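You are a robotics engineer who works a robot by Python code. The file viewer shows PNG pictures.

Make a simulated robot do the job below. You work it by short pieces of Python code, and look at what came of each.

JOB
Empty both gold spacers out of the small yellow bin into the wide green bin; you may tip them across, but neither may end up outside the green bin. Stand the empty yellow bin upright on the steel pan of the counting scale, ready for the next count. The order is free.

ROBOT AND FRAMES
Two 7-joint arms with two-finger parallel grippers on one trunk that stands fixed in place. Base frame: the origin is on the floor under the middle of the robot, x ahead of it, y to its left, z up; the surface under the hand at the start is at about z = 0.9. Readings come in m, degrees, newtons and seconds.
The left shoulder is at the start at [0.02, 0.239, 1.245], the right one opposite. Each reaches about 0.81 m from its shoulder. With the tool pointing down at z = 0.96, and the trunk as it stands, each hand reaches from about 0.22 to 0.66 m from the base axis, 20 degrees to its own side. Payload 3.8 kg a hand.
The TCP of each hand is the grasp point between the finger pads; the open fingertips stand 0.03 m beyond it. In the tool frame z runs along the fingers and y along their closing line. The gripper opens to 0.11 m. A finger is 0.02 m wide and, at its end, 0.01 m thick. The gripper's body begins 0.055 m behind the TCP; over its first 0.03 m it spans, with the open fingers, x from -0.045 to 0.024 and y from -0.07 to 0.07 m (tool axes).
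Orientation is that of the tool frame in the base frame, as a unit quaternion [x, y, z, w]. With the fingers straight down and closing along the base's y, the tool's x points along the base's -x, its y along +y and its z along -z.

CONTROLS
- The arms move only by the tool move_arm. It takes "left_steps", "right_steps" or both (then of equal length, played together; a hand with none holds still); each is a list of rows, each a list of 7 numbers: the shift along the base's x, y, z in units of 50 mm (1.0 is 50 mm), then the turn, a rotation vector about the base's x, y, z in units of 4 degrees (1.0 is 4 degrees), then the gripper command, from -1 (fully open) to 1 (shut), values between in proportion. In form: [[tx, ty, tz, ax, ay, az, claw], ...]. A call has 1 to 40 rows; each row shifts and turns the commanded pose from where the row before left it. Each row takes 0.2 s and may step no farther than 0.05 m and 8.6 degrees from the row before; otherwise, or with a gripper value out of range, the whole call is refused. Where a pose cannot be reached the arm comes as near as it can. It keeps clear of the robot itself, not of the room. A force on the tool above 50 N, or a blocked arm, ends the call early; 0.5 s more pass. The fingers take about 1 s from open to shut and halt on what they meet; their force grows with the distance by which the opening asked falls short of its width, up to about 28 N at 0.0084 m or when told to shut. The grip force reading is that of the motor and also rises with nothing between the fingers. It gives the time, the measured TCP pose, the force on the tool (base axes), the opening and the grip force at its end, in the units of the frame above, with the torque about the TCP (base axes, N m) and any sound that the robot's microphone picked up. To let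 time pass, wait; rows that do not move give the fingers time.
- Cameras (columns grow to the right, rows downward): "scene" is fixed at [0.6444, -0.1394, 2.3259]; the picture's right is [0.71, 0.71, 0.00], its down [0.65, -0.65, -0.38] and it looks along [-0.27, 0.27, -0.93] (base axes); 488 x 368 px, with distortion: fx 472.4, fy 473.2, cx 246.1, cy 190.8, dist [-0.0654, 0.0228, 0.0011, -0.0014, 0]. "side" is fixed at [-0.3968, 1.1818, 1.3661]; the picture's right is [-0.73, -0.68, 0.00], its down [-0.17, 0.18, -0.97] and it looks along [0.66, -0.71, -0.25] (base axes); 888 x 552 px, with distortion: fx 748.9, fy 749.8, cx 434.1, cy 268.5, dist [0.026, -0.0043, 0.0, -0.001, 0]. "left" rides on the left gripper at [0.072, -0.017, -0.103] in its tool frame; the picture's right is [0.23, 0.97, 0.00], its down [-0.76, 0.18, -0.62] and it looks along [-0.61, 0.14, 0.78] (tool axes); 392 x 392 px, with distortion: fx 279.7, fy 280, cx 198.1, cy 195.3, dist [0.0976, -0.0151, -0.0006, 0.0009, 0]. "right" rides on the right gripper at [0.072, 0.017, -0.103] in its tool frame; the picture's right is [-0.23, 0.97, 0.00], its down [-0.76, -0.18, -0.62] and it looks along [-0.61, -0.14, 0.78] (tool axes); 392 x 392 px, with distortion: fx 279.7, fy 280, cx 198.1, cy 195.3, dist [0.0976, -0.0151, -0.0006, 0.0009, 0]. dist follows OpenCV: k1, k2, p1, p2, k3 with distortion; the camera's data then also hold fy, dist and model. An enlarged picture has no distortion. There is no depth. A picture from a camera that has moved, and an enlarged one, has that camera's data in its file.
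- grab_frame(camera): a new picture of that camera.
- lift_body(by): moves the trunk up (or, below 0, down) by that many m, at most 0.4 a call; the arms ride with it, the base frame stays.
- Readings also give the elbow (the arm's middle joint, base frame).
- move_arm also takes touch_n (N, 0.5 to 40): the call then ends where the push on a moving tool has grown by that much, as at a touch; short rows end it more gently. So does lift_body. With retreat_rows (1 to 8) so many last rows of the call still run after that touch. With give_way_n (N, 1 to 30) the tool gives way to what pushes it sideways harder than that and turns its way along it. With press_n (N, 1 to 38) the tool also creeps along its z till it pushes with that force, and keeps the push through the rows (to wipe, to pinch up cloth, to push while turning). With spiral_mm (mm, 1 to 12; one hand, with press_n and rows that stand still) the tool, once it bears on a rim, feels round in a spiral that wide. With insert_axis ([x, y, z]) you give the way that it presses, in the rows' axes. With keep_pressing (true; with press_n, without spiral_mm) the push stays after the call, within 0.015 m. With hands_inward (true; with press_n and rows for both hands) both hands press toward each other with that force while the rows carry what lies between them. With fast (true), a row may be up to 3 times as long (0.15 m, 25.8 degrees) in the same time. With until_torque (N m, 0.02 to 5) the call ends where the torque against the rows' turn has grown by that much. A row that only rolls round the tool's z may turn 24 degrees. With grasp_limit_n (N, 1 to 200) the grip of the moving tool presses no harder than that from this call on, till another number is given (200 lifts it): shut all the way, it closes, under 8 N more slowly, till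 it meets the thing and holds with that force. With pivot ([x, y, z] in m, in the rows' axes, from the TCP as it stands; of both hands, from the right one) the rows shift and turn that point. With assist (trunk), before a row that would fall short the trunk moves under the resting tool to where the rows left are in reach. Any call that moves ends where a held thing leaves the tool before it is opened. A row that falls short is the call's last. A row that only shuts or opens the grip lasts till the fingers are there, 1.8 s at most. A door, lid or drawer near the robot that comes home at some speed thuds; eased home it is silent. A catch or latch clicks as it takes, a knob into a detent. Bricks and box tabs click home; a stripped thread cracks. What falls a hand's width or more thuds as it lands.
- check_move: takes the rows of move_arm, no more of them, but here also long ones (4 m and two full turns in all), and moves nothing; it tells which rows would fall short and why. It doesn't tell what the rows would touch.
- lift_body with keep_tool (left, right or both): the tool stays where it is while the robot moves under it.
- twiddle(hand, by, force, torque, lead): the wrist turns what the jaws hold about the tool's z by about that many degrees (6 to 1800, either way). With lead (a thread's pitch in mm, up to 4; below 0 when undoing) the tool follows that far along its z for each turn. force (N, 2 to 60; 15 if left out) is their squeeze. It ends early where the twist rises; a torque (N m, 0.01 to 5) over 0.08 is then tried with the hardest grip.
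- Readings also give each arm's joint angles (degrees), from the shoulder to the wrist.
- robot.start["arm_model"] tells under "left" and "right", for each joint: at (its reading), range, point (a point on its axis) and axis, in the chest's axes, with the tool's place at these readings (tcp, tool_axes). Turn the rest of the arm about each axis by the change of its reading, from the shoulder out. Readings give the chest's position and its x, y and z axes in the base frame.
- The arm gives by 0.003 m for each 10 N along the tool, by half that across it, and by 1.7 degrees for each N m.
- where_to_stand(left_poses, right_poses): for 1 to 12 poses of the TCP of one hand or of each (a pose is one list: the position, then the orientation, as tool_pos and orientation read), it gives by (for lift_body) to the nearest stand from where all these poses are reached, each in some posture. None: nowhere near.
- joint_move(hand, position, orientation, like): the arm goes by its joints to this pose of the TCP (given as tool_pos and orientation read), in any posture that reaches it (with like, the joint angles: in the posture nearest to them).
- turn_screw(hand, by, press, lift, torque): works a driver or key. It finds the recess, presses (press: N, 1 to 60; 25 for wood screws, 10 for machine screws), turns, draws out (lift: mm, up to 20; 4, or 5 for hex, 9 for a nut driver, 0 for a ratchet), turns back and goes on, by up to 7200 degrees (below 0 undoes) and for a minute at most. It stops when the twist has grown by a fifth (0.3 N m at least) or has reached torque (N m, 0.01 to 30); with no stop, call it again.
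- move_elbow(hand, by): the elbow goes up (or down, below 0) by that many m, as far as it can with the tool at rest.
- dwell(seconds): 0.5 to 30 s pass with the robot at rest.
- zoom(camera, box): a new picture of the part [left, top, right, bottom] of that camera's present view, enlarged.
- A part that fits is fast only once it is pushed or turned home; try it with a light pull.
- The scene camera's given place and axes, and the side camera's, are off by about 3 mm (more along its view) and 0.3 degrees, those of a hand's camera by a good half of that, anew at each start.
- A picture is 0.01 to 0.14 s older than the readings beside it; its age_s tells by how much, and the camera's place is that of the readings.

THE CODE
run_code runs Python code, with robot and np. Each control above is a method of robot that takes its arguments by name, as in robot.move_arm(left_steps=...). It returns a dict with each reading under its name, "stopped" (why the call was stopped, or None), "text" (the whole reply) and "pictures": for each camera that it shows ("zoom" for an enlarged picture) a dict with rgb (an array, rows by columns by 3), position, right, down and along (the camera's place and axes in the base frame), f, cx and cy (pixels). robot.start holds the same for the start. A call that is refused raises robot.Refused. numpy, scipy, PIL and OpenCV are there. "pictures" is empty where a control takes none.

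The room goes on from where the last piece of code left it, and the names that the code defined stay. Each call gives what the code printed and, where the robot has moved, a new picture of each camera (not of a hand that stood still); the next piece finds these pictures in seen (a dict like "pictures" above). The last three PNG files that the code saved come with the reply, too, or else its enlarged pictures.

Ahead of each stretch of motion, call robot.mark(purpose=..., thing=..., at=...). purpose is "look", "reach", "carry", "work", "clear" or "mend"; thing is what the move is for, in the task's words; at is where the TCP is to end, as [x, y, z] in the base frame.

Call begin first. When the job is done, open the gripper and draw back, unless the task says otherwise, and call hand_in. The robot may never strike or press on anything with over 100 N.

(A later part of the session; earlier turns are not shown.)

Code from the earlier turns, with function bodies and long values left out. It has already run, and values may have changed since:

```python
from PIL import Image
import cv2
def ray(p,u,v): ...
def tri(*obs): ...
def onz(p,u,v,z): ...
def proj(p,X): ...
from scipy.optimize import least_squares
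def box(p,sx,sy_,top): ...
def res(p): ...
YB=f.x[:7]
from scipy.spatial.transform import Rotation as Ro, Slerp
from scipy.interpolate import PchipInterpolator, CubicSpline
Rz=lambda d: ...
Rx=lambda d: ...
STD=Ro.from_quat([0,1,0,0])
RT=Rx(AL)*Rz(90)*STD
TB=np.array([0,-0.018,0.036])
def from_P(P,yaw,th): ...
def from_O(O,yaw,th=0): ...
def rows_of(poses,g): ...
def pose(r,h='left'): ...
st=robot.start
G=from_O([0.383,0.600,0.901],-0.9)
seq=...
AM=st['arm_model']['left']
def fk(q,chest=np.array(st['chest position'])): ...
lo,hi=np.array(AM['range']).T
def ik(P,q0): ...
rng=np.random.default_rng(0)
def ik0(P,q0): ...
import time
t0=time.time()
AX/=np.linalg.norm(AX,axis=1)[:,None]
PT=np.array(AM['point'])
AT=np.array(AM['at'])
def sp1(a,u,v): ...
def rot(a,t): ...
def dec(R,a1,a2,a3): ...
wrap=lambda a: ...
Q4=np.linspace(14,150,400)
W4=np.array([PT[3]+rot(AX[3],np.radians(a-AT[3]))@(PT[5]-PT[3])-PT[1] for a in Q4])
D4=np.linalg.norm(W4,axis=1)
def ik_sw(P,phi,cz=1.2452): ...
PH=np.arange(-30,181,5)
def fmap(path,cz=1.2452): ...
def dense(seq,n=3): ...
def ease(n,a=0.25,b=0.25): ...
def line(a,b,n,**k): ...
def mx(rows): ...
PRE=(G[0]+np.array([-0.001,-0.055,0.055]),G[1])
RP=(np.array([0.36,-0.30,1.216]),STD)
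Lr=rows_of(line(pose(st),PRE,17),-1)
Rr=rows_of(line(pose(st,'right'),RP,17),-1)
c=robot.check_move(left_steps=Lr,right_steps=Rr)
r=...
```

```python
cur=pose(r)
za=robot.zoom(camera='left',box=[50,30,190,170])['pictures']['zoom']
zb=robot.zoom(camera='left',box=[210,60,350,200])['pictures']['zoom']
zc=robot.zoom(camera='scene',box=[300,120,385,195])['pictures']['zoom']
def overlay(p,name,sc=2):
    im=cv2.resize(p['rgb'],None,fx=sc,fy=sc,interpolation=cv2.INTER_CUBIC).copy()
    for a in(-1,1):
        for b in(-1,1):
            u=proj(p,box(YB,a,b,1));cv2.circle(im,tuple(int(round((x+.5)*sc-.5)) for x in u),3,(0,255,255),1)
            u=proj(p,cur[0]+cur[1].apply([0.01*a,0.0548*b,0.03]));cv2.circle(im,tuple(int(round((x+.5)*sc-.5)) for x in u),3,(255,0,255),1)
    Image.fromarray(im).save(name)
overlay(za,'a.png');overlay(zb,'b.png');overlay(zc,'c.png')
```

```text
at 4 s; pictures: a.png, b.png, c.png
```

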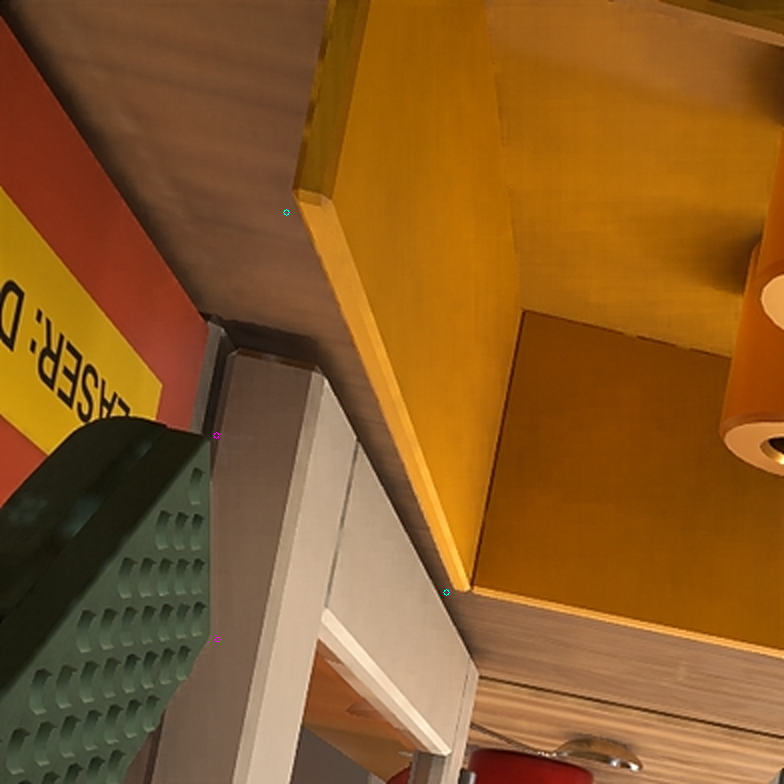

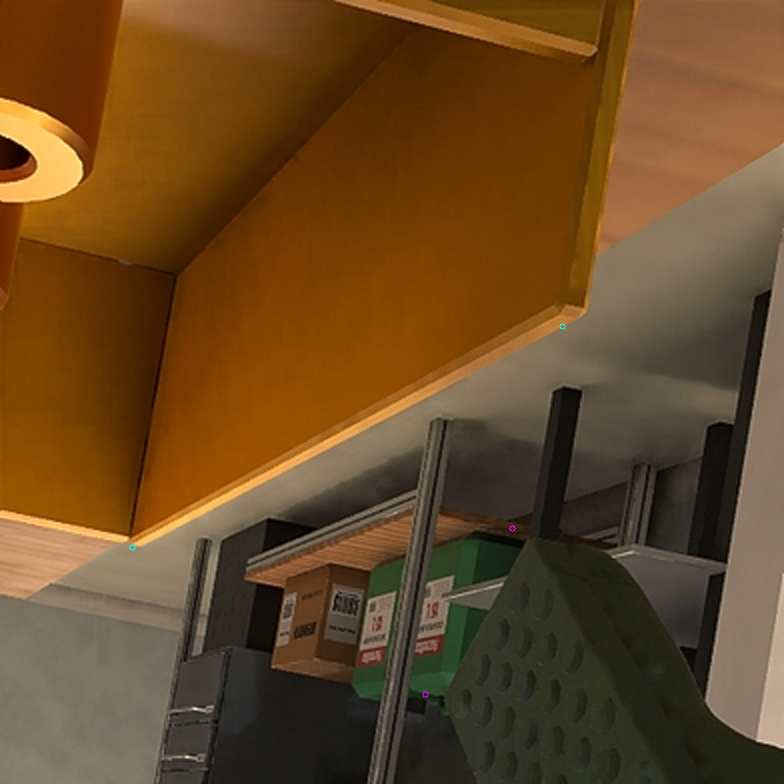

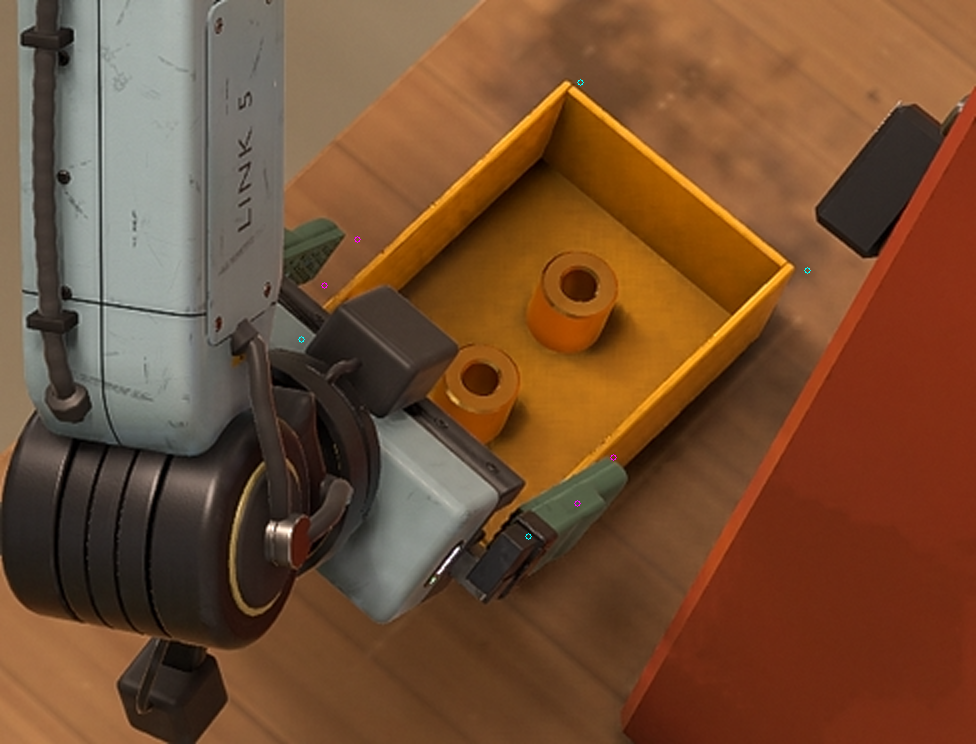

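```python
YAW=-24
def spline_keys(keys,n,vm=0.04,wm=7,**k):
    # keys: TCP xyz, yaw, tilt
    K=np.array(keys,float);d=np.diff(K,axis=0)
    u=np.r_[0,np.cumsum(np.hypot(np.linalg.norm(d[:,:3],axis=1)/vm,np.linalg.norm(d[:,3:],axis=1)/wm))]
    f=PchipInterpolator(u/u[-1],K)
    V=f(ease(n,**k));return [(v[:3],Rz(v[3])*Rx(-v[4])*RT) for v in V]
def kP(P,yaw,th): return list(from_P(P,yaw,th)[0])+[yaw,th]
def kO(O,yaw,th=0): return list(from_O(O,yaw,th)[0])+[yaw,th]
def bin_pts(P):
    Rb=P[1]*RT.inv();return np.array([P[0]+Rb.apply(np.array([a*.05,b*.07,c*.049])-TB) for a in(-1,1) for b in(-1,1) for c in(0,1)])
carry_keys=[kO([0.383,0.600,0.901],-0.9),kO([0.378,0.588,0.945],-0.9),kO([0.365,0.48,0.995],-6),kO([0.385,0.25,1.0],-18),kP([0.428,0.075,1.03],YAW,10)]
pour_keys=[carry_keys[-1],kP([0.42,0.0,1.005],YAW,45),kP([0.413,-0.025,0.972],YAW,85),kP([0.412,-0.027,0.948],YAW,110),kP([0.412,-0.027,0.95],YAW,128)]
cp=spline_keys(carry_keys,18);pp=spline_keys(pour_keys,20)
rows=rows_of([cur]+cp+pp[1:],-1);print(mx(rows))
print(robot.check_move(left_steps=rows)['text'])
fmap(cp+pp[1::2])
```

```text
(39, np.float64(0.0776), np.float64(7.46))
left hand would fall short: row 11, 12, 13, 14, 15, 16, 17, 18, 19, 20, 21, 22, 23, 24, 25, 26, 27, 28, 29, 30, 31, 32, 33, 34, 35, 36, 37, 38, 39 (row 11: joint 1, 2 at its end (1 is at the shoulder); short by 0.036 m and 2.0 degrees; another posture of the arm reaches the last pose; with assist the robot looks for a place from which the rows are in reach)
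                         |     |     |     |     |     |     |     |
[0.38 0.58 0.94]         .........HHHH....LLLLLLLLLLLLLLLLLLLLLLLLLL   .........HHHH....LLLLLLLLLL........LLLLLLLL
[0.38 0.58 0.95]         .........HHHHHH..LLLLLLLLLLLLLLLLLLLLLLLLLL   .........HHHHHH..LLLLLLLLLL........LLLLLLLL
[0.38 0.58 0.97]         .........HHHHHHHH.LLLLLLLLLLLLLLLLLLLLLLLLL   .........HHHHHHHH.LLLLLLLLL.........LLLLLLL
[0.38 0.56 0.99]         ..........HHHHHHHHHLLLLLLLLLLLLLLLLLLLLLLLL   ..........HHHHHHHHHLLLLLLLLL........LLLLLLL
[0.37 0.53 1.01]         ...........HHHHHHHH#LLLLLL............LLLLL   ...........HHHHHHHH#LLLLLL............LLLLL
[0.36 0.48 1.03]         ............HHHHHHH#LLLL................LLL   ............HHHHHHH#LLLL................LLL
[0.36 0.44 1.03]         .............HHHHH#LLL....................L   .............HHHHH#LLL....................L
[0.37 0.4  1.03]         ..............HHH##LLL....................L   ..............HHH##LLL....................L
[0.37 0.35 1.03]         ................##LLL......................   ................##LLL......................
[0.37 0.31 1.04]         ...............LLLLLL......................   ...............LLLLLL......................
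[0.38 0.27 1.04]         ..............LLLLLLL......................   ..............LLLLLLL......................
[0.38 0.22 1.04]         .............LLLLLLL.......................   .............LLLLLLL.......................
[0.38 0.18 1.04]         ...........LLLLLLLLL.......................   ...........LLLLLLLLL.......................
[0.38 0.14 1.04]         ..........LLLLLLLLLLL......................   ..........LLLLLLLLLLL......................
[0.39 0.1  1.03]         .........LLLLLLLLLLLL......................   .........LLLLLLLLLLLL......................
[0.39 0.06 1.03]         ..........LLLLLLLLLLL......................   ..........LLLLLLLLLLL......................
[0.39 0.02 1.03]         ...........LLLLLLLLLLL.....................   ...........LLLLLLLLLLL.....................
[0.39 0.   1.03]         ............LLLLLLLLLL.....................   ............LLLLLLLLLL.....................
[ 0.39 -0.01  1.03]      .............LLLLLLLLL.....................   .............LLLLLLLLL.....................
[ 0.39 -0.01  1.03]      .............LLLLLLLLL.....................   .............LLLLLLLLL.....................
[ 0.39 -0.03  1.04]      ............LLLLLLLLLLLL...................   ............LLLLLLLLLLLL...................
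[ 0.39 -0.06  1.05]      ...........LLLLLLLLLLLLLLLL................   ...........LLLLLLLLLLLLLLLL................
[ 0.39 -0.07  1.06]      .........LLLLLLLLLLLLLLLLLLLLL.............   .........LLLLLLLLLLLLLLLLLLLLL.............
[ 0.39 -0.06  1.06]      ...........LLLLLLLLLLLLLLLLLLLLLLL.........   .........LLLLLLLLLLLLLLLLLLLLLLLLL.........
[ 0.4  -0.05  1.06]      ..............LLLLLLLLLLLLLLLLLLLLLLL......   ...........LLLLLLLLLLLLLLLLLLLLLLLLLL......
[ 0.41 -0.04  1.06]      .................LLLLLLLLLLLLLLLLLLLLLLL...   .............LLLLLLLLLLLLLLLLLLLLLLLLLLL...
[ 0.42 -0.02  1.04]      ..............L.....LLLLLLLLLLLLLLLLLLLLLL.   ..............LLLLLLLLLLLLLLLLLLLLLLLLLLLL.
[0.42 0.   1.03]         ..............LLL.....LLLLLLLLLLLLLLLLLLLLL   ..............LLLLLLLLLLLLLLLLLLLLLLLLLLLLL
[0.43 0.01 1.03]         ..............LLLL......LLLLLLLLLLLLLLLLLLL   ..............LLLLLLLLLLLLLLLLLLLLLLLLLLLLL
at 4 s; pictures: scene, side
```

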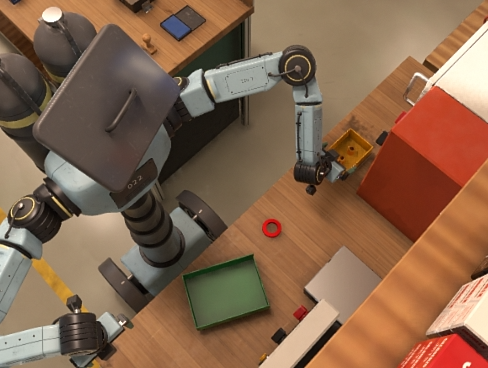

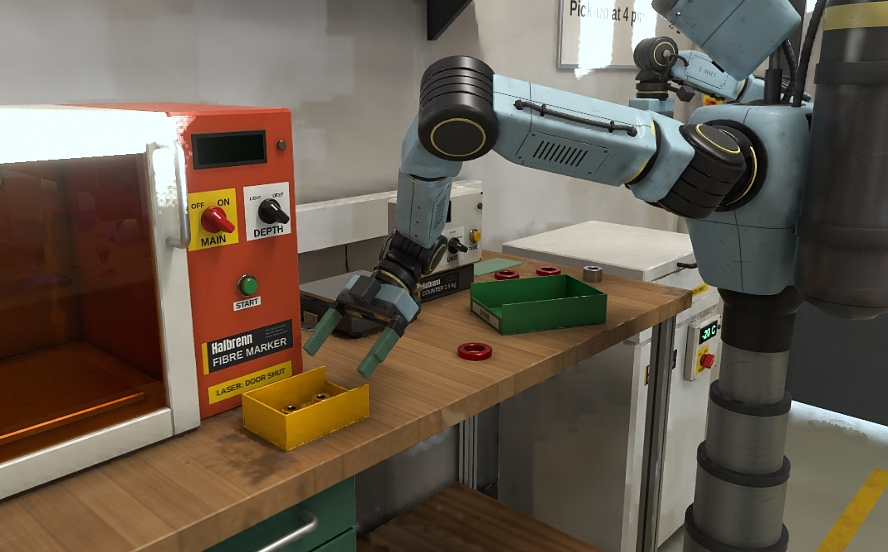

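```python
def chk(poses):
    t=robot.check_move(left_steps=rows_of(poses,-1))['text'];return t if len(t)<60 else t[:45]+' ... '+t[t.find('('):][:110]
print(chk([cur]+seq[2:]))
print(chk(dense([cur]+seq[2:6],9)))
print(chk(dense([cur]+seq[2:8],4)))
print(chk([cur,cp[0],cp[4],cp[-1],pp[8],pp[-1]]))
qn=np.array(r['left_joint angles'])
def fkm(q,chest=np.array([0.001,0,1.2452])):
    R=np.eye(3);t=np.zeros(3);pts=[];axs=[]
    for i in range(7):
        pts.append(R@PT[i]+t+chest);axs.append(R@AX[i]);Ri=rot(AX[i],np.radians(q[i]-AT[i]));t=R@(PT[i]-Ri@PT[i])+t;R=R@Ri
    return R@np.array(AM['tcp'])+t+chest,R@STD.as_matrix(),np.array(pts),np.array(axs)
def track(q,poses):
    q=q.copy();out=[]
    for P in poses:
        for it in range(6):
            p,R,pts,axs=fkm(q);e=np.r_[P[0]-p,(P[1]*Ro.from_matrix(R).inv()).as_rotvec()]
            J=np.r_[np.cross(axs,p-pts).T,axs.T];dq=np.degrees(np.linalg.pinv(J)@e)
            bad=(q+dq<lo)|(q+dq>hi)
            if bad.any(): J[:,bad]=0;dq=np.degrees(J.T@np.linalg.solve(J@J.T+1e-4*np.eye(6),e))
            q=np.clip(q+dq,lo,hi)
        out.append(q)
    return out
for P,q in zip(cp,track(qn,cp)): print(P[0].round(2),q.round(0))
```

```text
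left hand would fall short: row 3, 4, 5, 6, 7 ... (row 3: joint 1, 2 at its end (1 is at the shoulder); short by 0.176 m and 7.0 degrees; another posture of the
left hand would fall short: row 24, 25, 26, 2 ... (row 24: joint 1, 2 at its end (1 is at the shoulder); short by 0.034 m and 1.0 degrees; another posture of th
left hand would fall short: row 11, 12, 13, 1 ... (row 11: joint 1, 2 at its end (1 is at the shoulder); short by 0.068 m and 3.0 degrees; another posture of th
left hand would fall short: row 3, 4, 5 (row  ... (row 3: joint 1, 2 at its end (1 is at the shoulder); short by 0.311 m and 14.0 degrees; another posture of th
[0.38 0.58 0.94] [-66. 127.  15.  98.  57. -70. 148.]
[0.38 0.58 0.95] [-64. 126.  14. 100.  57. -71. 147.]
[0.38 0.58 0.97] [-58. 125.  13. 103.  58. -74. 146.]
[0.38 0.56 0.99] [-53. 125.  12. 108.  59. -77. 145.]
[0.37 0.53 1.01] [-49. 126.  12. 115.  60. -82. 148.]
[0.36 0.48 1.03] [-49. 130.  16. 121.  63. -86. 152.]
[0.36 0.44 1.03] [-52. 134.  21. 125.  66. -88. 156.]
[0.37 0.4  1.03] [-55. 140.  26. 126.  69. -90. 160.]
[0.37 0.35 1.03] [-58. 146.  31. 127.  73. -91. 164.]
[0.37 0.31 1.04] [ -66.  146.   43.  126.   73. -100.  164.]
[0.38 0.27 1.04] [ -66.  146.   48.  128.   74. -103.  163.]
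[0.38 0.22 1.04] [ -66.  146.   52.  129.   76. -106.  162.]
[0.38 0.18 1.04] [ -66.  146.   55.  129.   77. -107.  160.]
[0.38 0.14 1.04] [ -66.  146.   58.  131.   79. -108.  160.]
[0.39 0.1  1.03] [ -66.  146.   61.  132.   80. -108.  160.]
[0.39 0.06 1.03] [ -66.  146.   63.  132.   82. -107.  160.]
[0.39 0.02 1.03] [ -66.  146.   65.  133.   83. -106.  160.]
[0.39 0.   1.03] [ -66.  146.   66.  133.   84. -105.  160.]
[ 0.39 -0.01  1.03] [ -66.  146.   66.  133.   85. -105.  160.]
at 4 s; pictures: scene, side
```

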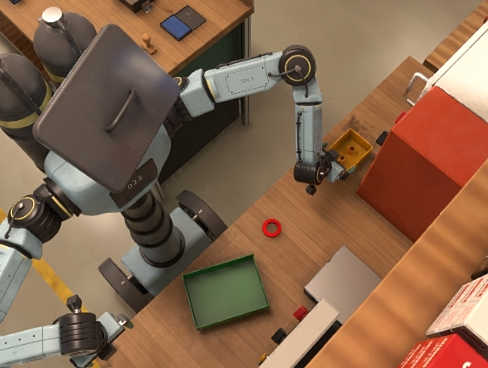

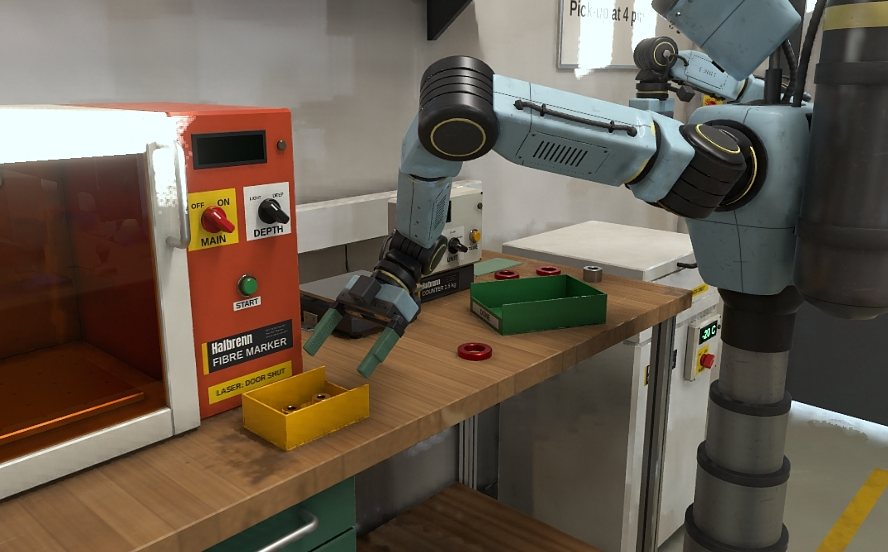

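```python
def Lsols(P,cz=1.2452):
    out=[]
    for ph in np.arange(20,130,5):
        for q in ik_sw(P,ph,cz):
            if np.all(q>lo+1) and np.all(q<hi-1) and q[1]<90 and q[5]<0: out.append((ph,q))
    return out
def simj(qa,qb,n=21):
    Ps=[];tl=[]
    for s in np.linspace(0,1,n):
        p,R,pts,_=fkm(qa+(qb-qa)*s);Ps.append(p);Rb=R@RT.as_matrix().T
        tl.append(np.degrees([np.arcsin(Rb[2,0]),np.arcsin(Rb[2,1]),np.arctan2(-Rb[0,1],Rb[1,1])]))
    return np.array(Ps),np.array(tl)
print('A')
for ph,q in Lsols(cur):
    Ps,tl=simj(qn,q);print(ph,q.round(0),Ps.min(0).round(3),Ps.max(0).round(3),tl.min(0).round(0),tl.max(0).round(0))
print('B')
lift=from_O([0.372,0.56,0.99],-1)
qa=track(qn,line(cur,G,5)+line(G,lift,6))[-1];print(qa.round(0))
for O,yw in [([0.36,0.45,1.0],-10),([0.37,0.35,1.0],-15),([0.38,0.25,1.0],-20),([0.39,0.15,1.0],-24),([0.40,0.05,1.0],-24)]:
    P=from_O(O,yw);print(O)
    for ph,q in Lsols(P):
        Ps,tl=simj(qa,q);print('  ',ph,q.round(0),Ps.min(0).round(3),Ps.max(0).round(3),tl.min(0).round(0),tl.max(0).round(0))
```

```text
A
60 [ 113.   63. -144.  109.   53.  -92.  141.] [0.209 0.513 0.896] [0.383 0.663 1.037] [ -4. -16.  -1.] [ 4.  4. 29.]
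65 [ 107.   66. -136.  109.   50.  -96.  139.] [0.213 0.523 0.912] [0.383 0.665 1.042] [ -3. -13.  -1.] [ 4.  5. 28.]
70 [  99.   69. -125.  109.   47.  -99.  136.] [0.22  0.527 0.928] [0.383 0.667 1.047] [ -2. -10.  -1.] [ 5.  5. 26.]
75 [  89.   71. -113.  109.   44. -102.  133.] [0.229 0.527 0.943] [0.383 0.668 1.049] [-2. -7. -1.] [ 4.  6. 24.]
80 [  77.   72.  -98.  109.   40. -105.  130.] [0.24  0.527 0.957] [0.383 0.667 1.052] [-1. -5. -1.] [ 4.  6. 22.]
85 [  64.   72.  -83.  109.   37. -107.  126.] [0.252 0.527 0.968] [0.383 0.663 1.052] [-1. -3. -1.] [ 4.  7. 20.]
90 [  52.   71.  -69.  109.   33. -110.  123.] [0.264 0.527 0.976] [0.383 0.66  1.051] [-1. -1. -1.] [ 3.  7. 17.]
95 [  42.   69.  -56.  109.   29. -112.  119.] [0.275 0.527 0.981] [0.383 0.656 1.05 ] [-1. -1. -1.] [ 3.  7. 15.]
100 [  34.   67.  -45.  109.   25. -114.  115.] [0.283 0.527 0.984] [0.383 0.653 1.048] [-1. -0. -1.] [ 3.  7. 13.]
B
[-47. 125.  12. 112.  62. -82. 144.]
[0.36, 0.45, 1.0]
   65 [ 116.   60. -140.  128.   56. -104.  148.] [0.224 0.422 0.932] [0.372 0.619 1.046] [ -4. -21. -10.] [ 3.  1. 24.]
   70 [ 110.   63. -131.  128.   53. -107.  145.] [0.226 0.43  0.945] [0.372 0.621 1.049] [ -3. -17. -10.] [ 3.  2. 23.]
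   75 [ 102.   66. -122.  128.   51. -111.  142.] [0.23  0.432 0.958] [0.372 0.621 1.052] [ -3. -14. -10.] [ 2.  2. 22.]
[0.37, 0.35, 1.0]
   50 [ 119.   34. -144.  129.   72.  -95.  164.] [0.23  0.285 0.889] [0.372 0.599 1.036] [ -9. -36. -15.] [ 3.  0. 30.]
   55 [ 116.   38. -139.  129.   70. -100.  163.] [0.229 0.3   0.896] [0.372 0.6   1.036] [ -8. -33. -15.] [ 3.  0. 29.]
   60 [ 112.   41. -134.  129.   68. -104.  161.] [0.228 0.313 0.904] [0.372 0.601 1.036] [ -8. -30. -15.] [ 3.  0. 29.]
   65 [ 108.   44. -129.  129.   65. -108.  159.] [0.228 0.323 0.912] [0.372 0.603 1.036] [ -7. -27. -15.] [ 3.  0. 28.]
   70 [ 103.   46. -123.  129.   63. -112.  157.] [0.228 0.331 0.92 ] [0.372 0.604 1.038] [ -7. -24. -15.] [ 2.  0. 27.]
[0.38, 0.25, 1.0]
   35 [ 123.    9. -144.  124.   87.  -83.  170.] [0.241 0.148 0.868] [0.374 0.587 1.036] [-14. -52. -20.] [ 3.  0. 37.]
   40 [ 121.   12. -141.  124.   85.  -88.  170.] [0.239 0.164 0.871] [0.374 0.589 1.036] [-14. -49. -20.] [ 3.  0. 37.]
   45 [ 118.   15. -138.  124.   83.  -92.  170.] [0.238 0.179 0.875] [0.374 0.591 1.036] [-13. -46. -20.] [ 3.  0. 36.]
   50 [ 115.   18. -134.  124.   81.  -97.  169.] [0.236 0.194 0.878] [0.374 0.592 1.036] [-13. -43. -20.] [ 3.  0. 35.]
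   55 [ 111.   21. -131.  124.   79. -101.  168.] [0.235 0.207 0.882] [0.374 0.594 1.036] [-13. -40. -20.] [ 3.  0. 35.]
   60 [ 108.   24. -127.  124.   76. -106.  167.] [0.233 0.218 0.887] [0.374 0.595 1.036] [-12. -37. -20.] [ 3.  0. 34.]
   65 [ 104.   26. -122.  124.   74. -110.  166.] [0.231 0.227 0.891] [0.374 0.596 1.036] [-12. -34. -20.] [ 2.  0. 34.]
[0.39, 0.15, 1.0]
   20 [ 128.  -14. -144.  112.  104.  -73.  165.] [0.251 0.033 0.856] [0.383 0.585 1.036] [-19. -63. -25.] [ 3.  0. 49.]
   25 [ 126.  -11. -142.  112.  101.  -77.  166.] [0.249 0.048 0.857] [0.383 0.586 1.036] [-19. -60. -24.] [ 3.  0. 47.]
   30 [ 123.   -8. -139.  112.   98.  -81.  167.] [0.247 0.061 0.858] [0.383 0.587 1.036] [-19. -58. -24.] [ 3.  0. 46.]
   35 [ 121.   -5. -136.  112.   96.  -85.  168.] [0.246 0.074 0.859] [0.383 0.588 1.036] [-18. -55. -24.] [ 3.  0. 45.]
   40 [ 118.   -2. -134.  112.   93.  -90.  168.] [0.244 0.088 0.86 ] [0.383 0.589 1.036] [-18. -52. -24.] [ 3.  0. 44.]
   45 [ 115.    0. -131.  112.   91.  -94.  168.] [0.243 0.099 0.861] [0.383 0.591 1.036] [-18. -50. -24.] [ 3.  0. 43.]
   50 [ 112.    3. -128.  112.   88.  -98.  168.] [0.24  0.11  0.863] [0.383 0.593 1.036] [-18. -47. -24.] [ 3.  0. 42.]
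   55 [ 108.    5. -124.  112.   85. -102.  168.] [0.238 0.12  0.864] [0.383 0.594 1.036] [-18. -44. -24.] [ 3.  0. 41.]
   60 [ 105.    7. -121.  112.   83. -107.  167.] [0.236 0.128 0.866] [0.383 0.596 1.036] [-17. -42. -24.] [ 3.  0. 40.]
   65 [ 102.    9. -117.  112.   80. -111.  167.] [0.234 0.132 0.868] [0.383 0.597 1.036] [-17. -39. -24.] [ 3.  0. 40.]
[0.4, 0.05, 1.0]
   30 [ 120.  -21. -135.   93.  107.  -86.  161.] [0.242 0.002 0.836] [0.393 0.594 1.036] [-26. -55. -24.] [ 2.  0. 56.]
   35 [ 117.  -19. -132.   93.  104.  -90.  162.] [0.241 0.01  0.835] [0.393 0.595 1.036] [-26. -53. -24.] [ 2.  0. 55.]
   40 [ 114.  -16. -129.   93.  101.  -93.  162.] [0.24  0.019 0.835] [0.393 0.596 1.036] [-26. -51. -24.] [ 2.  0. 53.]
   45 [ 111.  -14. -126.   93.   97.  -97.  163.] [0.238 0.025 0.834] [0.393 0.599 1.036] [-25. -49. -24.] [ 2.  0. 52.]
   50 [ 109.  -12. -124.   93.   94. -101.  163.] [0.237 0.03  0.835] [0.393 0.601 1.036] [-25. -47. -24.] [ 3.  0. 51.]
   55 [ 105.  -10. -121.   93.   91. -105.  163.] [0.235 0.034 0.836] [0.393 0.602 1.036] [-25. -44. -24.] [ 3.  0. 50.]
   60 [ 102.   -9. -118.   93.   88. -108.  163.] [0.233 0.034 0.835] [0.393 0.604 1.036] [-24. -42. -24.] [ 3.  0. 49.]
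   65 [  99.   -7. -114.   93.   84. -112.  163.] [0.231 0.034 0.835] [0.393 0.606 1.036] [-24. -40. -24.] [ 3.  0. 48.]
at 4 s; pictures: none, as the robot has not moved
```

```python
for via in [(0.345,0.53,1.03,-24),(0.32,0.52,1.03,-24),(0.30,0.51,1.04,-24),(0.33,0.52,1.07,-35),(0.30,0.50,1.07,-35),(0.33,0.48,1.07,-50),(0.27,0.52,1.07,-24)]:
    keys=[kO([0.383,0.600,0.901],-0.9),kO([0.376,0.595,0.945],-3),list(via)+[0],kO([0.35,0.28,1.0],min(-24,via[3]*.8)),kP([0.428,0.075,1.03],YAW,10)]
    c_=spline_keys(keys,28)
    print(via,chk(line(cur,G,3)+c_[1:]+pp[3::3]))
    qs=track(qn,c_);print('    ',[tuple(int(x) for x in q[:3]) for q in qs[3:16:2]])
```

```text
(0.345, 0.53, 1.03, -24) left hand would fall short: row 20, 21, 22, 2 ... (row 20: joint 1, 2 at its end (1 is at the shoulder); short by 0.034 m and 0.0 degrees; another posture of th
     [(-57, 124, 11), (-46, 121, 6), (-31, 117, -5), (-29, 118, -5), (-39, 122, 7), (-51, 132, 22), (-60, 145, 35)]
(0.32, 0.52, 1.03, -24) left hand would fall short: row 20, 21, 22, 2 ... (row 20: joint 1, 2 at its end (1 is at the shoulder); short by 0.034 m and 0.0 degrees; another posture of th
     [(-57, 124, 11), (-46, 120, 5), (-28, 116, -8), (-24, 117, -11), (-37, 119, 4), (-52, 130, 22), (-61, 143, 36)]
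(0.3, 0.51, 1.04, -24) left hand would fall short: row 20, 21, 22, 2 ... (row 20: joint 1, 2 at its end (1 is at the shoulder); short by 0.031 m and 0.0 degrees; another posture of th
     [(-57, 124, 11), (-45, 120, 5), (-25, 116, -11), (-17, 118, -18), (-31, 116, 0), (-51, 126, 22), (-62, 141, 37)]
(0.33, 0.52, 1.07, -35) left hand would fall short: row 20, 21, 22, 2 ... (row 20: joint 1, 2 at its end (1 is at the shoulder); short by 0.005 m and 0.0 degrees; another posture of th
     [(-56, 124, 11), (-44, 120, 4), (-21, 116, -11), (-7, 121, -25), (-10, 120, -19), (-32, 117, 6), (-55, 133, 30)]
(0.3, 0.5, 1.07, -35) left hand would fall short: row 14, 15, 16, 1 ... (row 14: joint 4 at its end (1 is at the shoulder); short by 0.011 m and 0.0 degrees; another posture of the a
     [(-56, 124, 11), (-44, 120, 4), (-20, 116, -12), (-5, 122, -28), (-7, 121, -24), (-34, 116, 7), (-57, 133, 31)]
(0.33, 0.48, 1.07, -50) left hand would fall short: row 16, 17, 18, 1 ... (row 16: joint 4 at its end (1 is at the shoulder); short by 0.022 m and 1.0 degrees; another posture of the a
     [(-55, 124, 10), (-44, 120, 5), (-25, 117, -9), (-8, 121, -26), (-3, 124, -31), (-12, 119, -17), (-49, 123, 22)]
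(0.27, 0.52, 1.07, -24) left hand would fall short: row 13, 14, 15, 1 ... (row 13: joint 4 at its end (1 is at the shoulder); short by 0.01 m and 0.0 degrees; another posture of the ar
     [(-56, 124, 11), (-42, 119, 3), (-13, 116, -19), (-2, 124, -32), (-10, 117, -18), (-44, 117, 18), (-59, 135, 35)]
at 4 s; pictures: scene, side
```

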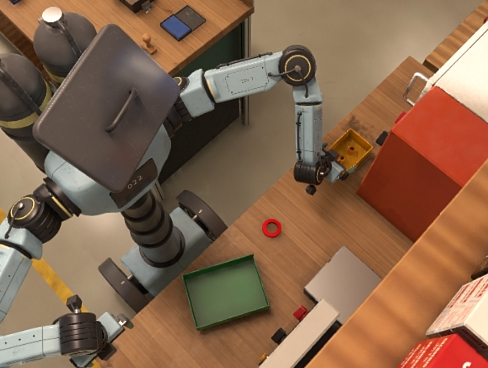

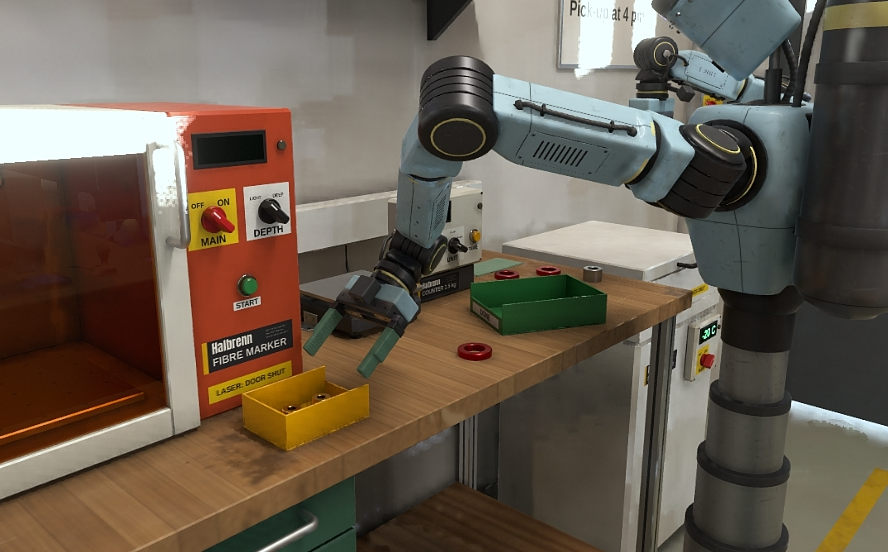

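```python
def PK(x,y,z,yw,th=0): return np.array([x,y,z]),Rz(yw)*Rx(-th)*RT
best=[]
for A in [(0.345,0.53,1.04,-24),(0.345,0.54,1.06,-24),(0.335,0.54,1.06,-24),(0.35,0.55,1.06,-30),(0.32,0.55,1.06,-12),(0.335,0.56,1.05,-18)]:
    keys=[kO([0.383,0.600,0.901],-0.9),kO([0.378,0.597,0.94],-3),list(A)+[0]]
    qa=track(qn,line(cur,G,4)+spline_keys(keys,10))[-1];print(A,qa.round(0),fkm(qa)[2][3].round(3))
    res_=[]
    for x in(0.33,0.345,0.36):
      for y in(0.50,0.47,0.44,0.40):
        for yw in (-12,-24,-32):
          B=PK(x,y,A[2],yw)
          for ph,q in Lsols(B):
            if q[5]<-110: continue
            Ps,tl=simj(qa,q,9);dev=np.linalg.norm(Ps-np.linspace(Ps[0],Ps[-1],9),axis=1).max()
            res_.append((dev,x,y,yw,ph,q.round(0),Ps.min(0).round(3),Ps.max(0).round(3),np.abs(tl[:,:2]).max().round(1)))
    for y in(0.50,0.47,0.44,0.40):
        b=sorted([t for t in res_ if t[2]==y],key=lambda t:t[0])[:1]
        for t in b: print('    ',round(t[0],3),*t[1:])
```

```text
(0.345, 0.53, 1.04, -24) [-26. 120.  -9. 129.  41. -74. 137.] [0.116 0.519 1.376]
     0.004 0.33 0.5 -24 95 [ -11.   78.   -2.  135.   25. -105.  104.] [0.33  0.5   1.039] [0.345 0.53  1.04 ] 1.1
     0.007 0.33 0.47 -32 100 [ -11.   73.   -1.  140.   20. -105.   97.] [0.33  0.47  1.033] [0.345 0.53  1.04 ] 0.7
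     0.038 0.33 0.44 -32 95 [  15.   78.  -30.  142.   23. -109.  106.] [0.316 0.44  1.033] [0.345 0.534 1.041] 1.1
     0.102 0.36 0.4 -32 85 [  80.   72.  -98.  138.   33. -110.  122.] [0.279 0.4   0.997] [0.36  0.562 1.044] 7.5
(0.345, 0.54, 1.06, -24) [-19. 121. -13. 129.  44. -72. 133.] [0.099 0.519 1.387]
     0.004 0.36 0.5 -32 90 [ -5.  84.  -6. 133.  30. -96. 100.] [0.345 0.5   1.057] [0.36 0.54 1.06] 0.3
     0.008 0.345 0.47 -32 105 [  -2.   71.   -4.  138.   22. -108.   92.] [0.345 0.47  1.053] [0.348 0.54  1.06 ] 0.8
     0.045 0.345 0.44 -32 95 [  29.   78.  -40.  140.   28. -110.  106.] [0.318 0.44  1.049] [0.345 0.545 1.061] 0.6
     0.1 0.345 0.4 -32 80 [ 100.   73. -117.  142.   39. -109.  126.] [0.272 0.4   1.001] [0.345 0.563 1.06 ] 11.9
(0.335, 0.54, 1.06, -24) [-16. 121. -17. 131.  43. -72. 134.] [0.092 0.52  1.39 ]
     0.005 0.36 0.5 -32 90 [ -5.  84.  -6. 133.  30. -96. 100.] [0.335 0.5   1.056] [0.36 0.54 1.06] 0.3
     0.007 0.345 0.47 -32 100 [  -0.   75.   -7.  138.   25. -106.   96.] [0.335 0.47  1.053] [0.345 0.54  1.06 ] 0.6
     0.041 0.345 0.44 -32 95 [  29.   78.  -40.  140.   28. -110.  106.] [0.315 0.44  1.049] [0.345 0.543 1.06 ] 0.6
     0.095 0.345 0.4 -32 80 [ 100.   73. -117.  142.   39. -109.  126.] [0.269 0.4   1.001] [0.345 0.56  1.06 ] 11.9
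(0.35, 0.55, 1.06, -30) [-14. 121. -20. 129.  39. -66. 129.] [0.086 0.521 1.39 ]
     0.007 0.36 0.5 -32 90 [ -5.  84.  -6. 133.  30. -96. 100.] [0.35  0.5   1.055] [0.361 0.55  1.06 ] 0.8
     0.009 0.345 0.47 -32 95 [   3.   80.  -13.  138.   27. -104.  101.] [0.345 0.47  1.053] [0.35 0.55 1.06] 0.8
     0.038 0.345 0.44 -32 95 [  29.   78.  -40.  140.   28. -110.  106.] [0.326 0.44  1.047] [0.35  0.551 1.06 ] 0.8
     0.094 0.345 0.4 -32 80 [ 100.   73. -117.  142.   39. -109.  126.] [0.281 0.4   0.998] [0.35  0.569 1.06 ] 11.8
(0.32, 0.55, 1.06, -12) [-19. 120. -12. 128.  51. -79. 138.] [0.1   0.52  1.384]
     0.006 0.33 0.5 -24 85 [ -10.   89.   -4.  136.   33. -101.  111.] [0.32  0.5   1.054] [0.33 0.55 1.06] 0.9
     0.011 0.33 0.47 -32 90 [ -10.   84.   -3.  141.   29. -102.  105.] [0.32  0.47  1.049] [0.33 0.55 1.06] 1.6
     0.045 0.345 0.44 -32 95 [  29.   78.  -40.  140.   28. -110.  106.] [0.302 0.44  1.046] [0.345 0.553 1.06 ] 1.5
     0.099 0.345 0.4 -32 80 [ 100.   73. -117.  142.   39. -109.  126.] [0.256 0.4   0.999] [0.345 0.569 1.06 ] 12.5
(0.335, 0.56, 1.05, -18) [-20. 120. -14. 126.  45. -73. 135.] [0.1   0.522 1.38 ]
     0.007 0.345 0.5 -24 105 [  -2.   70.   -3.  133.   21. -109.   94.] [0.335 0.5   1.044] [0.346 0.56  1.05 ] 1.1
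     0.011 0.33 0.47 -32 90 [  -9.   83.   -6.  141.   27. -102.  105.] [0.33  0.47  1.039] [0.335 0.56  1.05 ] 1.4
     0.032 0.33 0.44 -32 95 [  16.   78.  -30.  143.   25. -110.  106.] [0.313 0.44  1.037] [0.335 0.56  1.05 ] 1.8
     0.099 0.345 0.4 -32 80 [  97.   72. -116.  142.   37. -108.  126.] [0.265 0.4   0.99 ] [0.345 0.578 1.05 ] 11.6
at 4 s; pictures: none, as the robot has not moved
```

```python
A=(0.34,0.555,1.05,-20);B=(0.35,0.47,1.05,-30)
lift_keys=[kO([0.383,0.600,0.901],-0.9),kO([0.379,0.598,0.94],-3),list(A)+[0]]
qa=track(qn,line(cur,G,4)+spline_keys(lift_keys,10))[-1];print(qa.round(0))
for ph,q in Lsols(PK(*B)):
    Ps,tl=simj(qa,q,9);print(ph,q.round(0),Ps.min(0).round(3),Ps.max(0).round(3),np.abs(tl[:,:2]).max().round(1))
qb=dict(Lsols(PK(*B)))[90]
YAW=-28
carry2=[list(B)+[0],kO([0.385,0.27,1.005],-30),kP([0.44,0.075,1.035],YAW,10)]
pour_keys=[carry2[-1],kP([0.422,0.0,1.008],YAW,45),kP([0.412,-0.025,0.972],YAW,85),kP([0.411,-0.027,0.948],YAW,110),kP([0.411,-0.027,0.95],YAW,128)]
back_keys=[pour_keys[-1],kP([0.43,0.02,1.01],-32,105),kP([0.53,0.16,1.04],-55,50),kO([0.64,0.243,1.01],-80,5),kO([0.667,0.249,0.975],-90,0)]
full=spline_keys(carry2,14)+spline_keys(pour_keys,16)[1:]+spline_keys(back_keys,14)[1:]
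for P,q in zip(full,track(qb,full)): print(P[0].round(2),q.round(0),round(np.linalg.norm(fkm(q)[0]-P[0]),4),fkm(q)[2][3].round(2),bin_pts(P)[:,2].min().round(3))
```

```text
[-20. 120. -14. 127.  44. -73. 135.]
80 [ 110.   84. -128.  136.   33.  -98.  116.] [0.267 0.47  1.006] [0.35  0.593 1.057] 8.0
85 [  64.   85.  -79.  136.   31. -101.  111.] [0.294 0.47  1.032] [0.35  0.578 1.056] 2.7
90 [  27.   83.  -41.  136.   29. -103.  107.] [0.319 0.47  1.042] [0.35  0.56  1.052] 0.5
95 [  12.   79.  -24.  136.   26. -105.  103.] [0.329 0.47  1.043] [0.35  0.555 1.05 ] 0.9
100 [   6.   75.  -15.  136.   23. -107.   98.] [0.335 0.47  1.042] [0.35  0.555 1.05 ] 1.0
105 [   3.   70.  -10.  136.   20. -109.   94.] [0.338 0.47  1.041] [0.35  0.555 1.05 ] 1.0
110 [   1.   66.   -6.  136.   17. -111.   89.] [0.34  0.47  1.041] [0.35  0.555 1.05 ] 1.0
115 [   0.   61.   -3.  136.   14. -112.   84.] [0.34 0.47 1.04] [0.352 0.555 1.05 ] 1.3
120 [  -0.   57.   -1.  136.   11. -113.   79.] [0.34 0.47 1.04] [0.355 0.555 1.05 ] 1.8
125 [  -0.   52.    2.  136.    7. -114.   74.] [0.34 0.47 1.04] [0.358 0.555 1.05 ] 2.4
[0.35 0.47 1.05] [  27.   83.  -41.  136.   29. -103.  107.] 0.0 [0.07 0.56 1.2 ] 1.014
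[0.35 0.46 1.05] [  28.   80.  -41.  137.   28. -106.  107.] 0.0 [0.08 0.55 1.19] 1.013
[0.35 0.43 1.05] [  30.   73.  -42.  138.   25. -113.  105.] 0.0 [0.1  0.54 1.16] 1.012
[0.36 0.4  1.05] [  76.   71.  -92.  138.   34. -113.  122.] 0.0 [0.15 0.53 1.21] 1.01
[0.36 0.36 1.04] [ 104.   57. -124.  137.   47. -109.  141.] 0.0 [0.22 0.5  1.28] 1.008
[0.37 0.31 1.04] [ 101.   48. -121.  135.   53. -112.  147.] 0.0 [0.25 0.46 1.28] 1.007
[0.37 0.27 1.04] [  99.   40. -117.  132.   58. -114.  152.] 0.0 [0.29 0.42 1.27] 1.005
[0.38 0.23 1.04] [ 100.   31. -117.  128.   64. -114.  157.] 0.0 [0.31 0.38 1.28] 1.004
[0.38 0.19 1.04] [  99.   23. -115.  123.   68. -114.  159.] 0.0 [0.33 0.34 1.28] 1.002
[0.39 0.15 1.04] [  98.   16. -112.  118.   71. -114.  160.] 0.0 [0.34 0.3  1.28] 1.0
[0.39 0.11 1.04] [  96.   10. -110.  111.   74. -114.  160.] 0.0 [0.34 0.27 1.27] 0.997
[0.39 0.07 1.04] [  95.    5. -107.  104.   76. -114.  159.] 0.0 [0.34 0.24 1.26] 0.993
[0.4  0.03 1.04] [  94.   -1. -106.   98.   77. -113.  158.] 0.0 [0.34 0.21 1.26] 0.99
[0.4  0.01 1.04] [  93.   -4. -104.   93.   77. -113.  157.] 0.0 [0.34 0.19 1.26] 0.987
[ 0.4  -0.    1.04] [  93.   -6. -104.   91.   77. -113.  156.] 0.0 [0.34 0.18 1.26] 0.987
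[ 0.4  -0.01  1.04] [  93.   -5. -103.   90.   78. -112.  156.] 0.0 [0.34 0.18 1.26] 0.986
[ 0.39 -0.02  1.04] [  93.   -5. -100.   90.   79. -110.  155.] 0.0 [0.34 0.18 1.25] 0.985
[ 0.39 -0.04  1.05] [  92.   -4.  -96.   89.   81. -107.  154.] 0.0 [0.34 0.18 1.25] 0.982
[ 0.39 -0.05  1.06] [  91.   -3.  -92.   89.   83. -104.  153.] 0.0 [0.34 0.19 1.25] 0.979
[ 0.39 -0.06  1.06] [ 89.   0. -88.  90.  85. -99. 151.] 0.0 [0.34 0.21 1.24] 0.975
[ 0.39 -0.06  1.06] [ 86.   4. -85.  92.  86. -95. 149.] 0.0 [0.34 0.23 1.23] 0.97
[ 0.39 -0.06  1.06] [ 83.   9. -81.  93.  89. -90. 146.] 0.0 [0.34 0.26 1.21] 0.966
[ 0.39 -0.05  1.06] [ 79.  13. -77.  93.  92. -86. 141.] 0.0 [0.34 0.28 1.19] 0.965
[ 0.4  -0.05  1.06] [ 75.  16. -74.  93.  95. -82. 136.] 0.0 [0.33 0.3  1.17] 0.966
[ 0.4  -0.04  1.06] [ 70.  19. -70.  92. 100. -79. 130.] 0.0 [0.32 0.32 1.15] 0.968
[ 0.41 -0.03  1.05] [ 65.  22. -67.  90. 105. -77. 123.] 0.0 [0.31 0.33 1.13] 0.961
[ 0.42 -0.02  1.04] [ 60.  23. -63.  86. 111. -76. 114.] 0.0 [0.29 0.34 1.1 ] 0.951
[ 0.42 -0.01  1.03] [ 56.  24. -59.  82. 117. -77. 107.] 0.0 [0.28 0.35 1.09] 0.947
[0.43 0.   1.03] [ 53.  23. -57.  78. 123. -79. 101.] 0.0 [0.27 0.34 1.07] 0.947
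[0.43 0.01 1.03] [ 51.  23. -55.  75. 126. -81.  98.] 0.0 [0.27 0.34 1.07] 0.949
[0.43 0.01 1.03] [ 50.  22. -54.  73. 127. -82.  96.] 0.0 [0.27 0.34 1.06] 0.95
[0.43 0.01 1.04] [ 52.  23. -55.  76. 126. -81.  99.] 0.0 [0.27 0.34 1.07] 0.959
[0.43 0.02 1.07] [ 58.  25. -56.  80. 123. -82. 106.] 0.0 [0.29 0.35 1.1 ] 0.986
[0.44 0.03 1.1 ] [ 66.  26. -59.  83. 119. -86. 111.] 0.0 [0.3  0.36 1.14] 1.01
[0.44 0.04 1.1 ] [ 72.  26. -63.  83. 113. -91. 112.] 0.0 [0.31 0.36 1.16] 1.01
[0.45 0.06 1.1 ] [ 77.  26. -67.  84. 106. -96. 110.] 0.0 [0.32 0.35 1.19] 1.006
[0.46 0.09 1.1 ] [  81.   26.  -71.   87.   99. -100.  106.] 0.0 [0.32 0.36 1.21] 1.004
[0.47 0.11 1.1 ] [  85.   28.  -75.   91.   91. -102.  100.] 0.0 [0.32 0.36 1.22] 1.006
[0.49 0.14 1.1 ] [  87.   30.  -78.   95.   82. -101.   95.] 0.0 [0.31 0.38 1.23] 1.011
[0.52 0.17 1.09] [ 87.  33. -82.  97.  70. -97.  88.] 0.0 [0.31 0.39 1.24] 1.014
[0.56 0.2  1.08] [ 86.  36. -85.  96.  59. -89.  81.] 0.0 [0.3  0.41 1.23] 1.014
[0.6  0.23 1.06] [ 84.  39. -88.  94.  48. -77.  75.] 0.0 [0.29 0.42 1.22] 1.011
[0.63 0.24 1.04] [ 81.  41. -89.  91.  41. -65.  71.] 0.0 [0.28 0.43 1.21] 1.002
[0.64 0.25 1.02] [ 78.  42. -90.  87.  37. -54.  67.] 0.0 [0.28 0.43 1.19] 0.983
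[0.65 0.25 1.01] [ 77.  42. -91.  86.  36. -50.  65.] 0.0 [0.27 0.43 1.19] 0.975
at 4 s; pictures: none, as the robot has not moved
```

```python
AL=45;RT=Rx(AL)*Rz(90)*STD;TB=np.array([0,-0.016,0.036])
G=from_O([0.3829,0.600,0.901],-0.9)
rows=rows_of(line(cur,G,7,a=0.3,b=0.45),-1);print(mx(rows))
c=robot.check_move(left_steps=rows);print(c['text'])
if 'every row is in reach' in c['text']:
    robot.mark(purpose='reach',thing='small yellow bin',at=[float(x) for x in G[0]])
    r=robot.move_arm(left_steps=rows);print(r['stopped'],r['left_tool_pos'],r['left_ft_force'])
    if r['stopped'] is None and np.linalg.norm(r['left_ft_force'])<3.5 and np.linalg.norm(np.array(r['left_tool_pos'])-G[0])<0.003:
        r=robot.move_arm(left_steps=[[0,0,0,0,0,0,1]])
    print(r['text'])
```

```text
Traceback (most recent call last):
  File "code17", line 4, in <module>
    rows=rows_of(line(cur,G,7,a=0.3,b=0.45),-1);print(mx(rows))
                 ~~~~^^^^^^^^^^^^^^^^^^^^^^
TypeError: line() got multiple values for argument 'a'
at 4 s; pictures: none, as the robot has not moved
```

```python
def line(P0,P1,n,**k):
    sl=Slerp([0,1],Ro.concatenate([P0[1],P1[1]]));return [(P0[0]+(P1[0]-P0[0])*s,sl(s)) for s in ease(n,**k)]
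rows=rows_of(line(cur,G,7,a=0.3,b=0.45),-1);print(mx(rows))
c=robot.check_move(left_steps=rows);print(c['text'])
if 'every row is in reach' in c['text']:
    robot.mark(purpose='reach',thing='small yellow bin',at=[float(x) for x in G[0]])
    r=robot.move_arm(left_steps=rows);print(r['stopped'],r['left_tool_pos'],r['left_ft_force'])
    if r['stopped'] is None and np.linalg.norm(r['left_ft_force'])<3.5 and np.linalg.norm(np.array(r['left_tool_pos'])-G[0])<0.003:
        r=robot.move_arm(left_steps=[[0,0,0,0,0,0,1]])
    print(r['text'])
```

```text
(7, np.float64(0.0154), np.float64(1.02))
every row is in reach
None [0.381, 0.5838, 0.9371] [0.1, 1.0, 0.3]
time_s: 6.8
left_tool_pos: [0.3809, 0.5837, 0.9371]
left_orientation: [-0.647, 0.66, 0.267, 0.273]
left_ft_force: [0.6, -0.3, 0.0]
left_mean force: [0.1, 0.18, 0.23]
left_ft_torque: [-0.02, 0.0, 0.01]
left_grip_width: 0.0994
left_finger_force: 28.2
left_joint angles: [-64.4, 121.0, 18.5, 98.3, 57.1, -69.7, 141.3]
left_elbow: [0.1899, 0.5087, 1.2951]
right_tool_pos: [0.3619, -0.2989, 1.2162]
right_orientation: [0.0, 1.0, 0.0, 0.0]
right_ft_force: [-0.1, 0.1, 0.2]
right_mean force: [-0.09, -0.11, -0.11]
right_ft_torque: [0.0, -0.02, 0.02]
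right_grip_width: 0.1102
right_finger_force: 0.1
right_joint angles: [108.3, 63.4, -81.4, 115.3, -71.2, 108.6, -124.4]
right_elbow: [0.1801, -0.5125, 1.303]
left joints allow a turn about the tool's z of: [320.0, -30.0]
trunk travel left (down, up): [-0.342, 0.228]
chest position: [0.0009, -0.0001, 1.2451]
chest axes: [[1.0, 0.0, 0.0], [0.0, 1.0, 0.0], [0.0, 0.0, 1.0]]
at 7 s; pictures: scene, left, side
```

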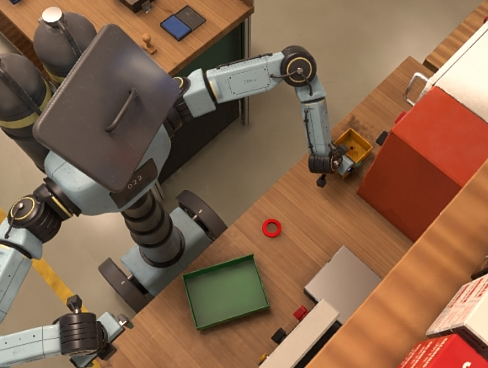

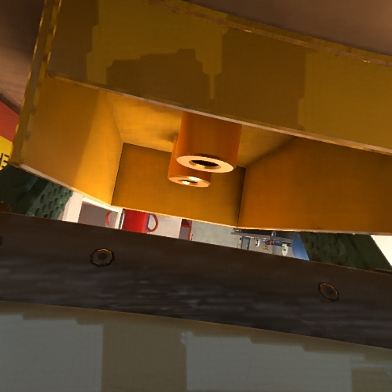

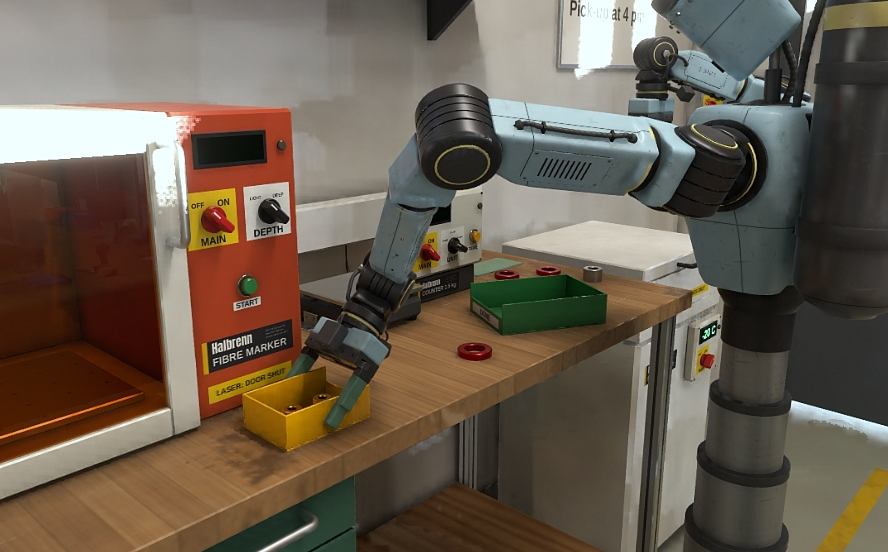

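```python
grip_pic=seen['left']
cur=pose(r);qn=np.array(r['left_joint angles'])
A=(0.332,0.548,1.04,-18)
lift_keys=[list(cur[0])+[-1.1,0],kO([0.377,0.597,0.94],-3),list(A)+[0]]
path=spline_keys(lift_keys,9,a=0.35,b=0.3);path[0]=cur
rows=rows_of(path,1);print(mx(rows),track(qn,path)[-1].round(0),max(bin_pts(P)[:,0].max() for P in path))
c=robot.check_move(left_steps=rows);print(c['text'])
if 'every row is in reach' in c['text']:
    robot.mark(purpose='carry',thing='small yellow bin with both gold spacers, to the wide green bin',at=[0.40,0.0,1.04])
    r=robot.move_arm(left_steps=rows);print(r['text'])
```

```text
(9, np.float64(0.019), np.float64(3.45)) [-11. 106. -14. 127.  46. -82. 123.] 0.4326579743619004
every row is in reach
time_s: 9.0
left_tool_pos: [0.3435, 0.5562, 1.0345]
left_orientation: [-0.569, 0.73, 0.233, 0.299]
left_ft_force: [0.3, -0.2, 0.1]
left_ft_torque: [0.02, -0.02, 0.01]
left_grip_width: 0.0002
left_finger_force: 15.6
left_joint angles: [-22.2, 106.8, -3.2, 121.5, 48.4, -81.4, 125.0]
left_elbow: [0.0784, 0.5485, 1.3177]
right_tool_pos: [0.3617, -0.2989, 1.2163]
right_orientation: [0.0, 1.0, 0.0, 0.0]
right_ft_force: [0.3, 0.0, -0.1]
right_ft_torque: [0.0, 0.03, -0.01]
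right_grip_width: 0.1102
right_finger_force: 0.0
right_joint angles: [108.3, 63.4, -81.4, 115.3, -71.2, 108.6, -124.3]
right_elbow: [0.1801, -0.5125, 1.303]
left joints allow a turn about the tool's z of: [320.0, -50.0]
trunk travel left (down, up): [-0.342, 0.228]
chest position: [0.0007, -0.0001, 1.2451]
chest axes: [[1.0, 0.0, 0.0002], [0.0, 1.0, 0.0], [-0.0002, 0.0, 1.0]]
stopped in row 8 (left hand): the held thing left the tool; the commanded pose is now the measured one
at 9 s; pictures: scene, left, side
```

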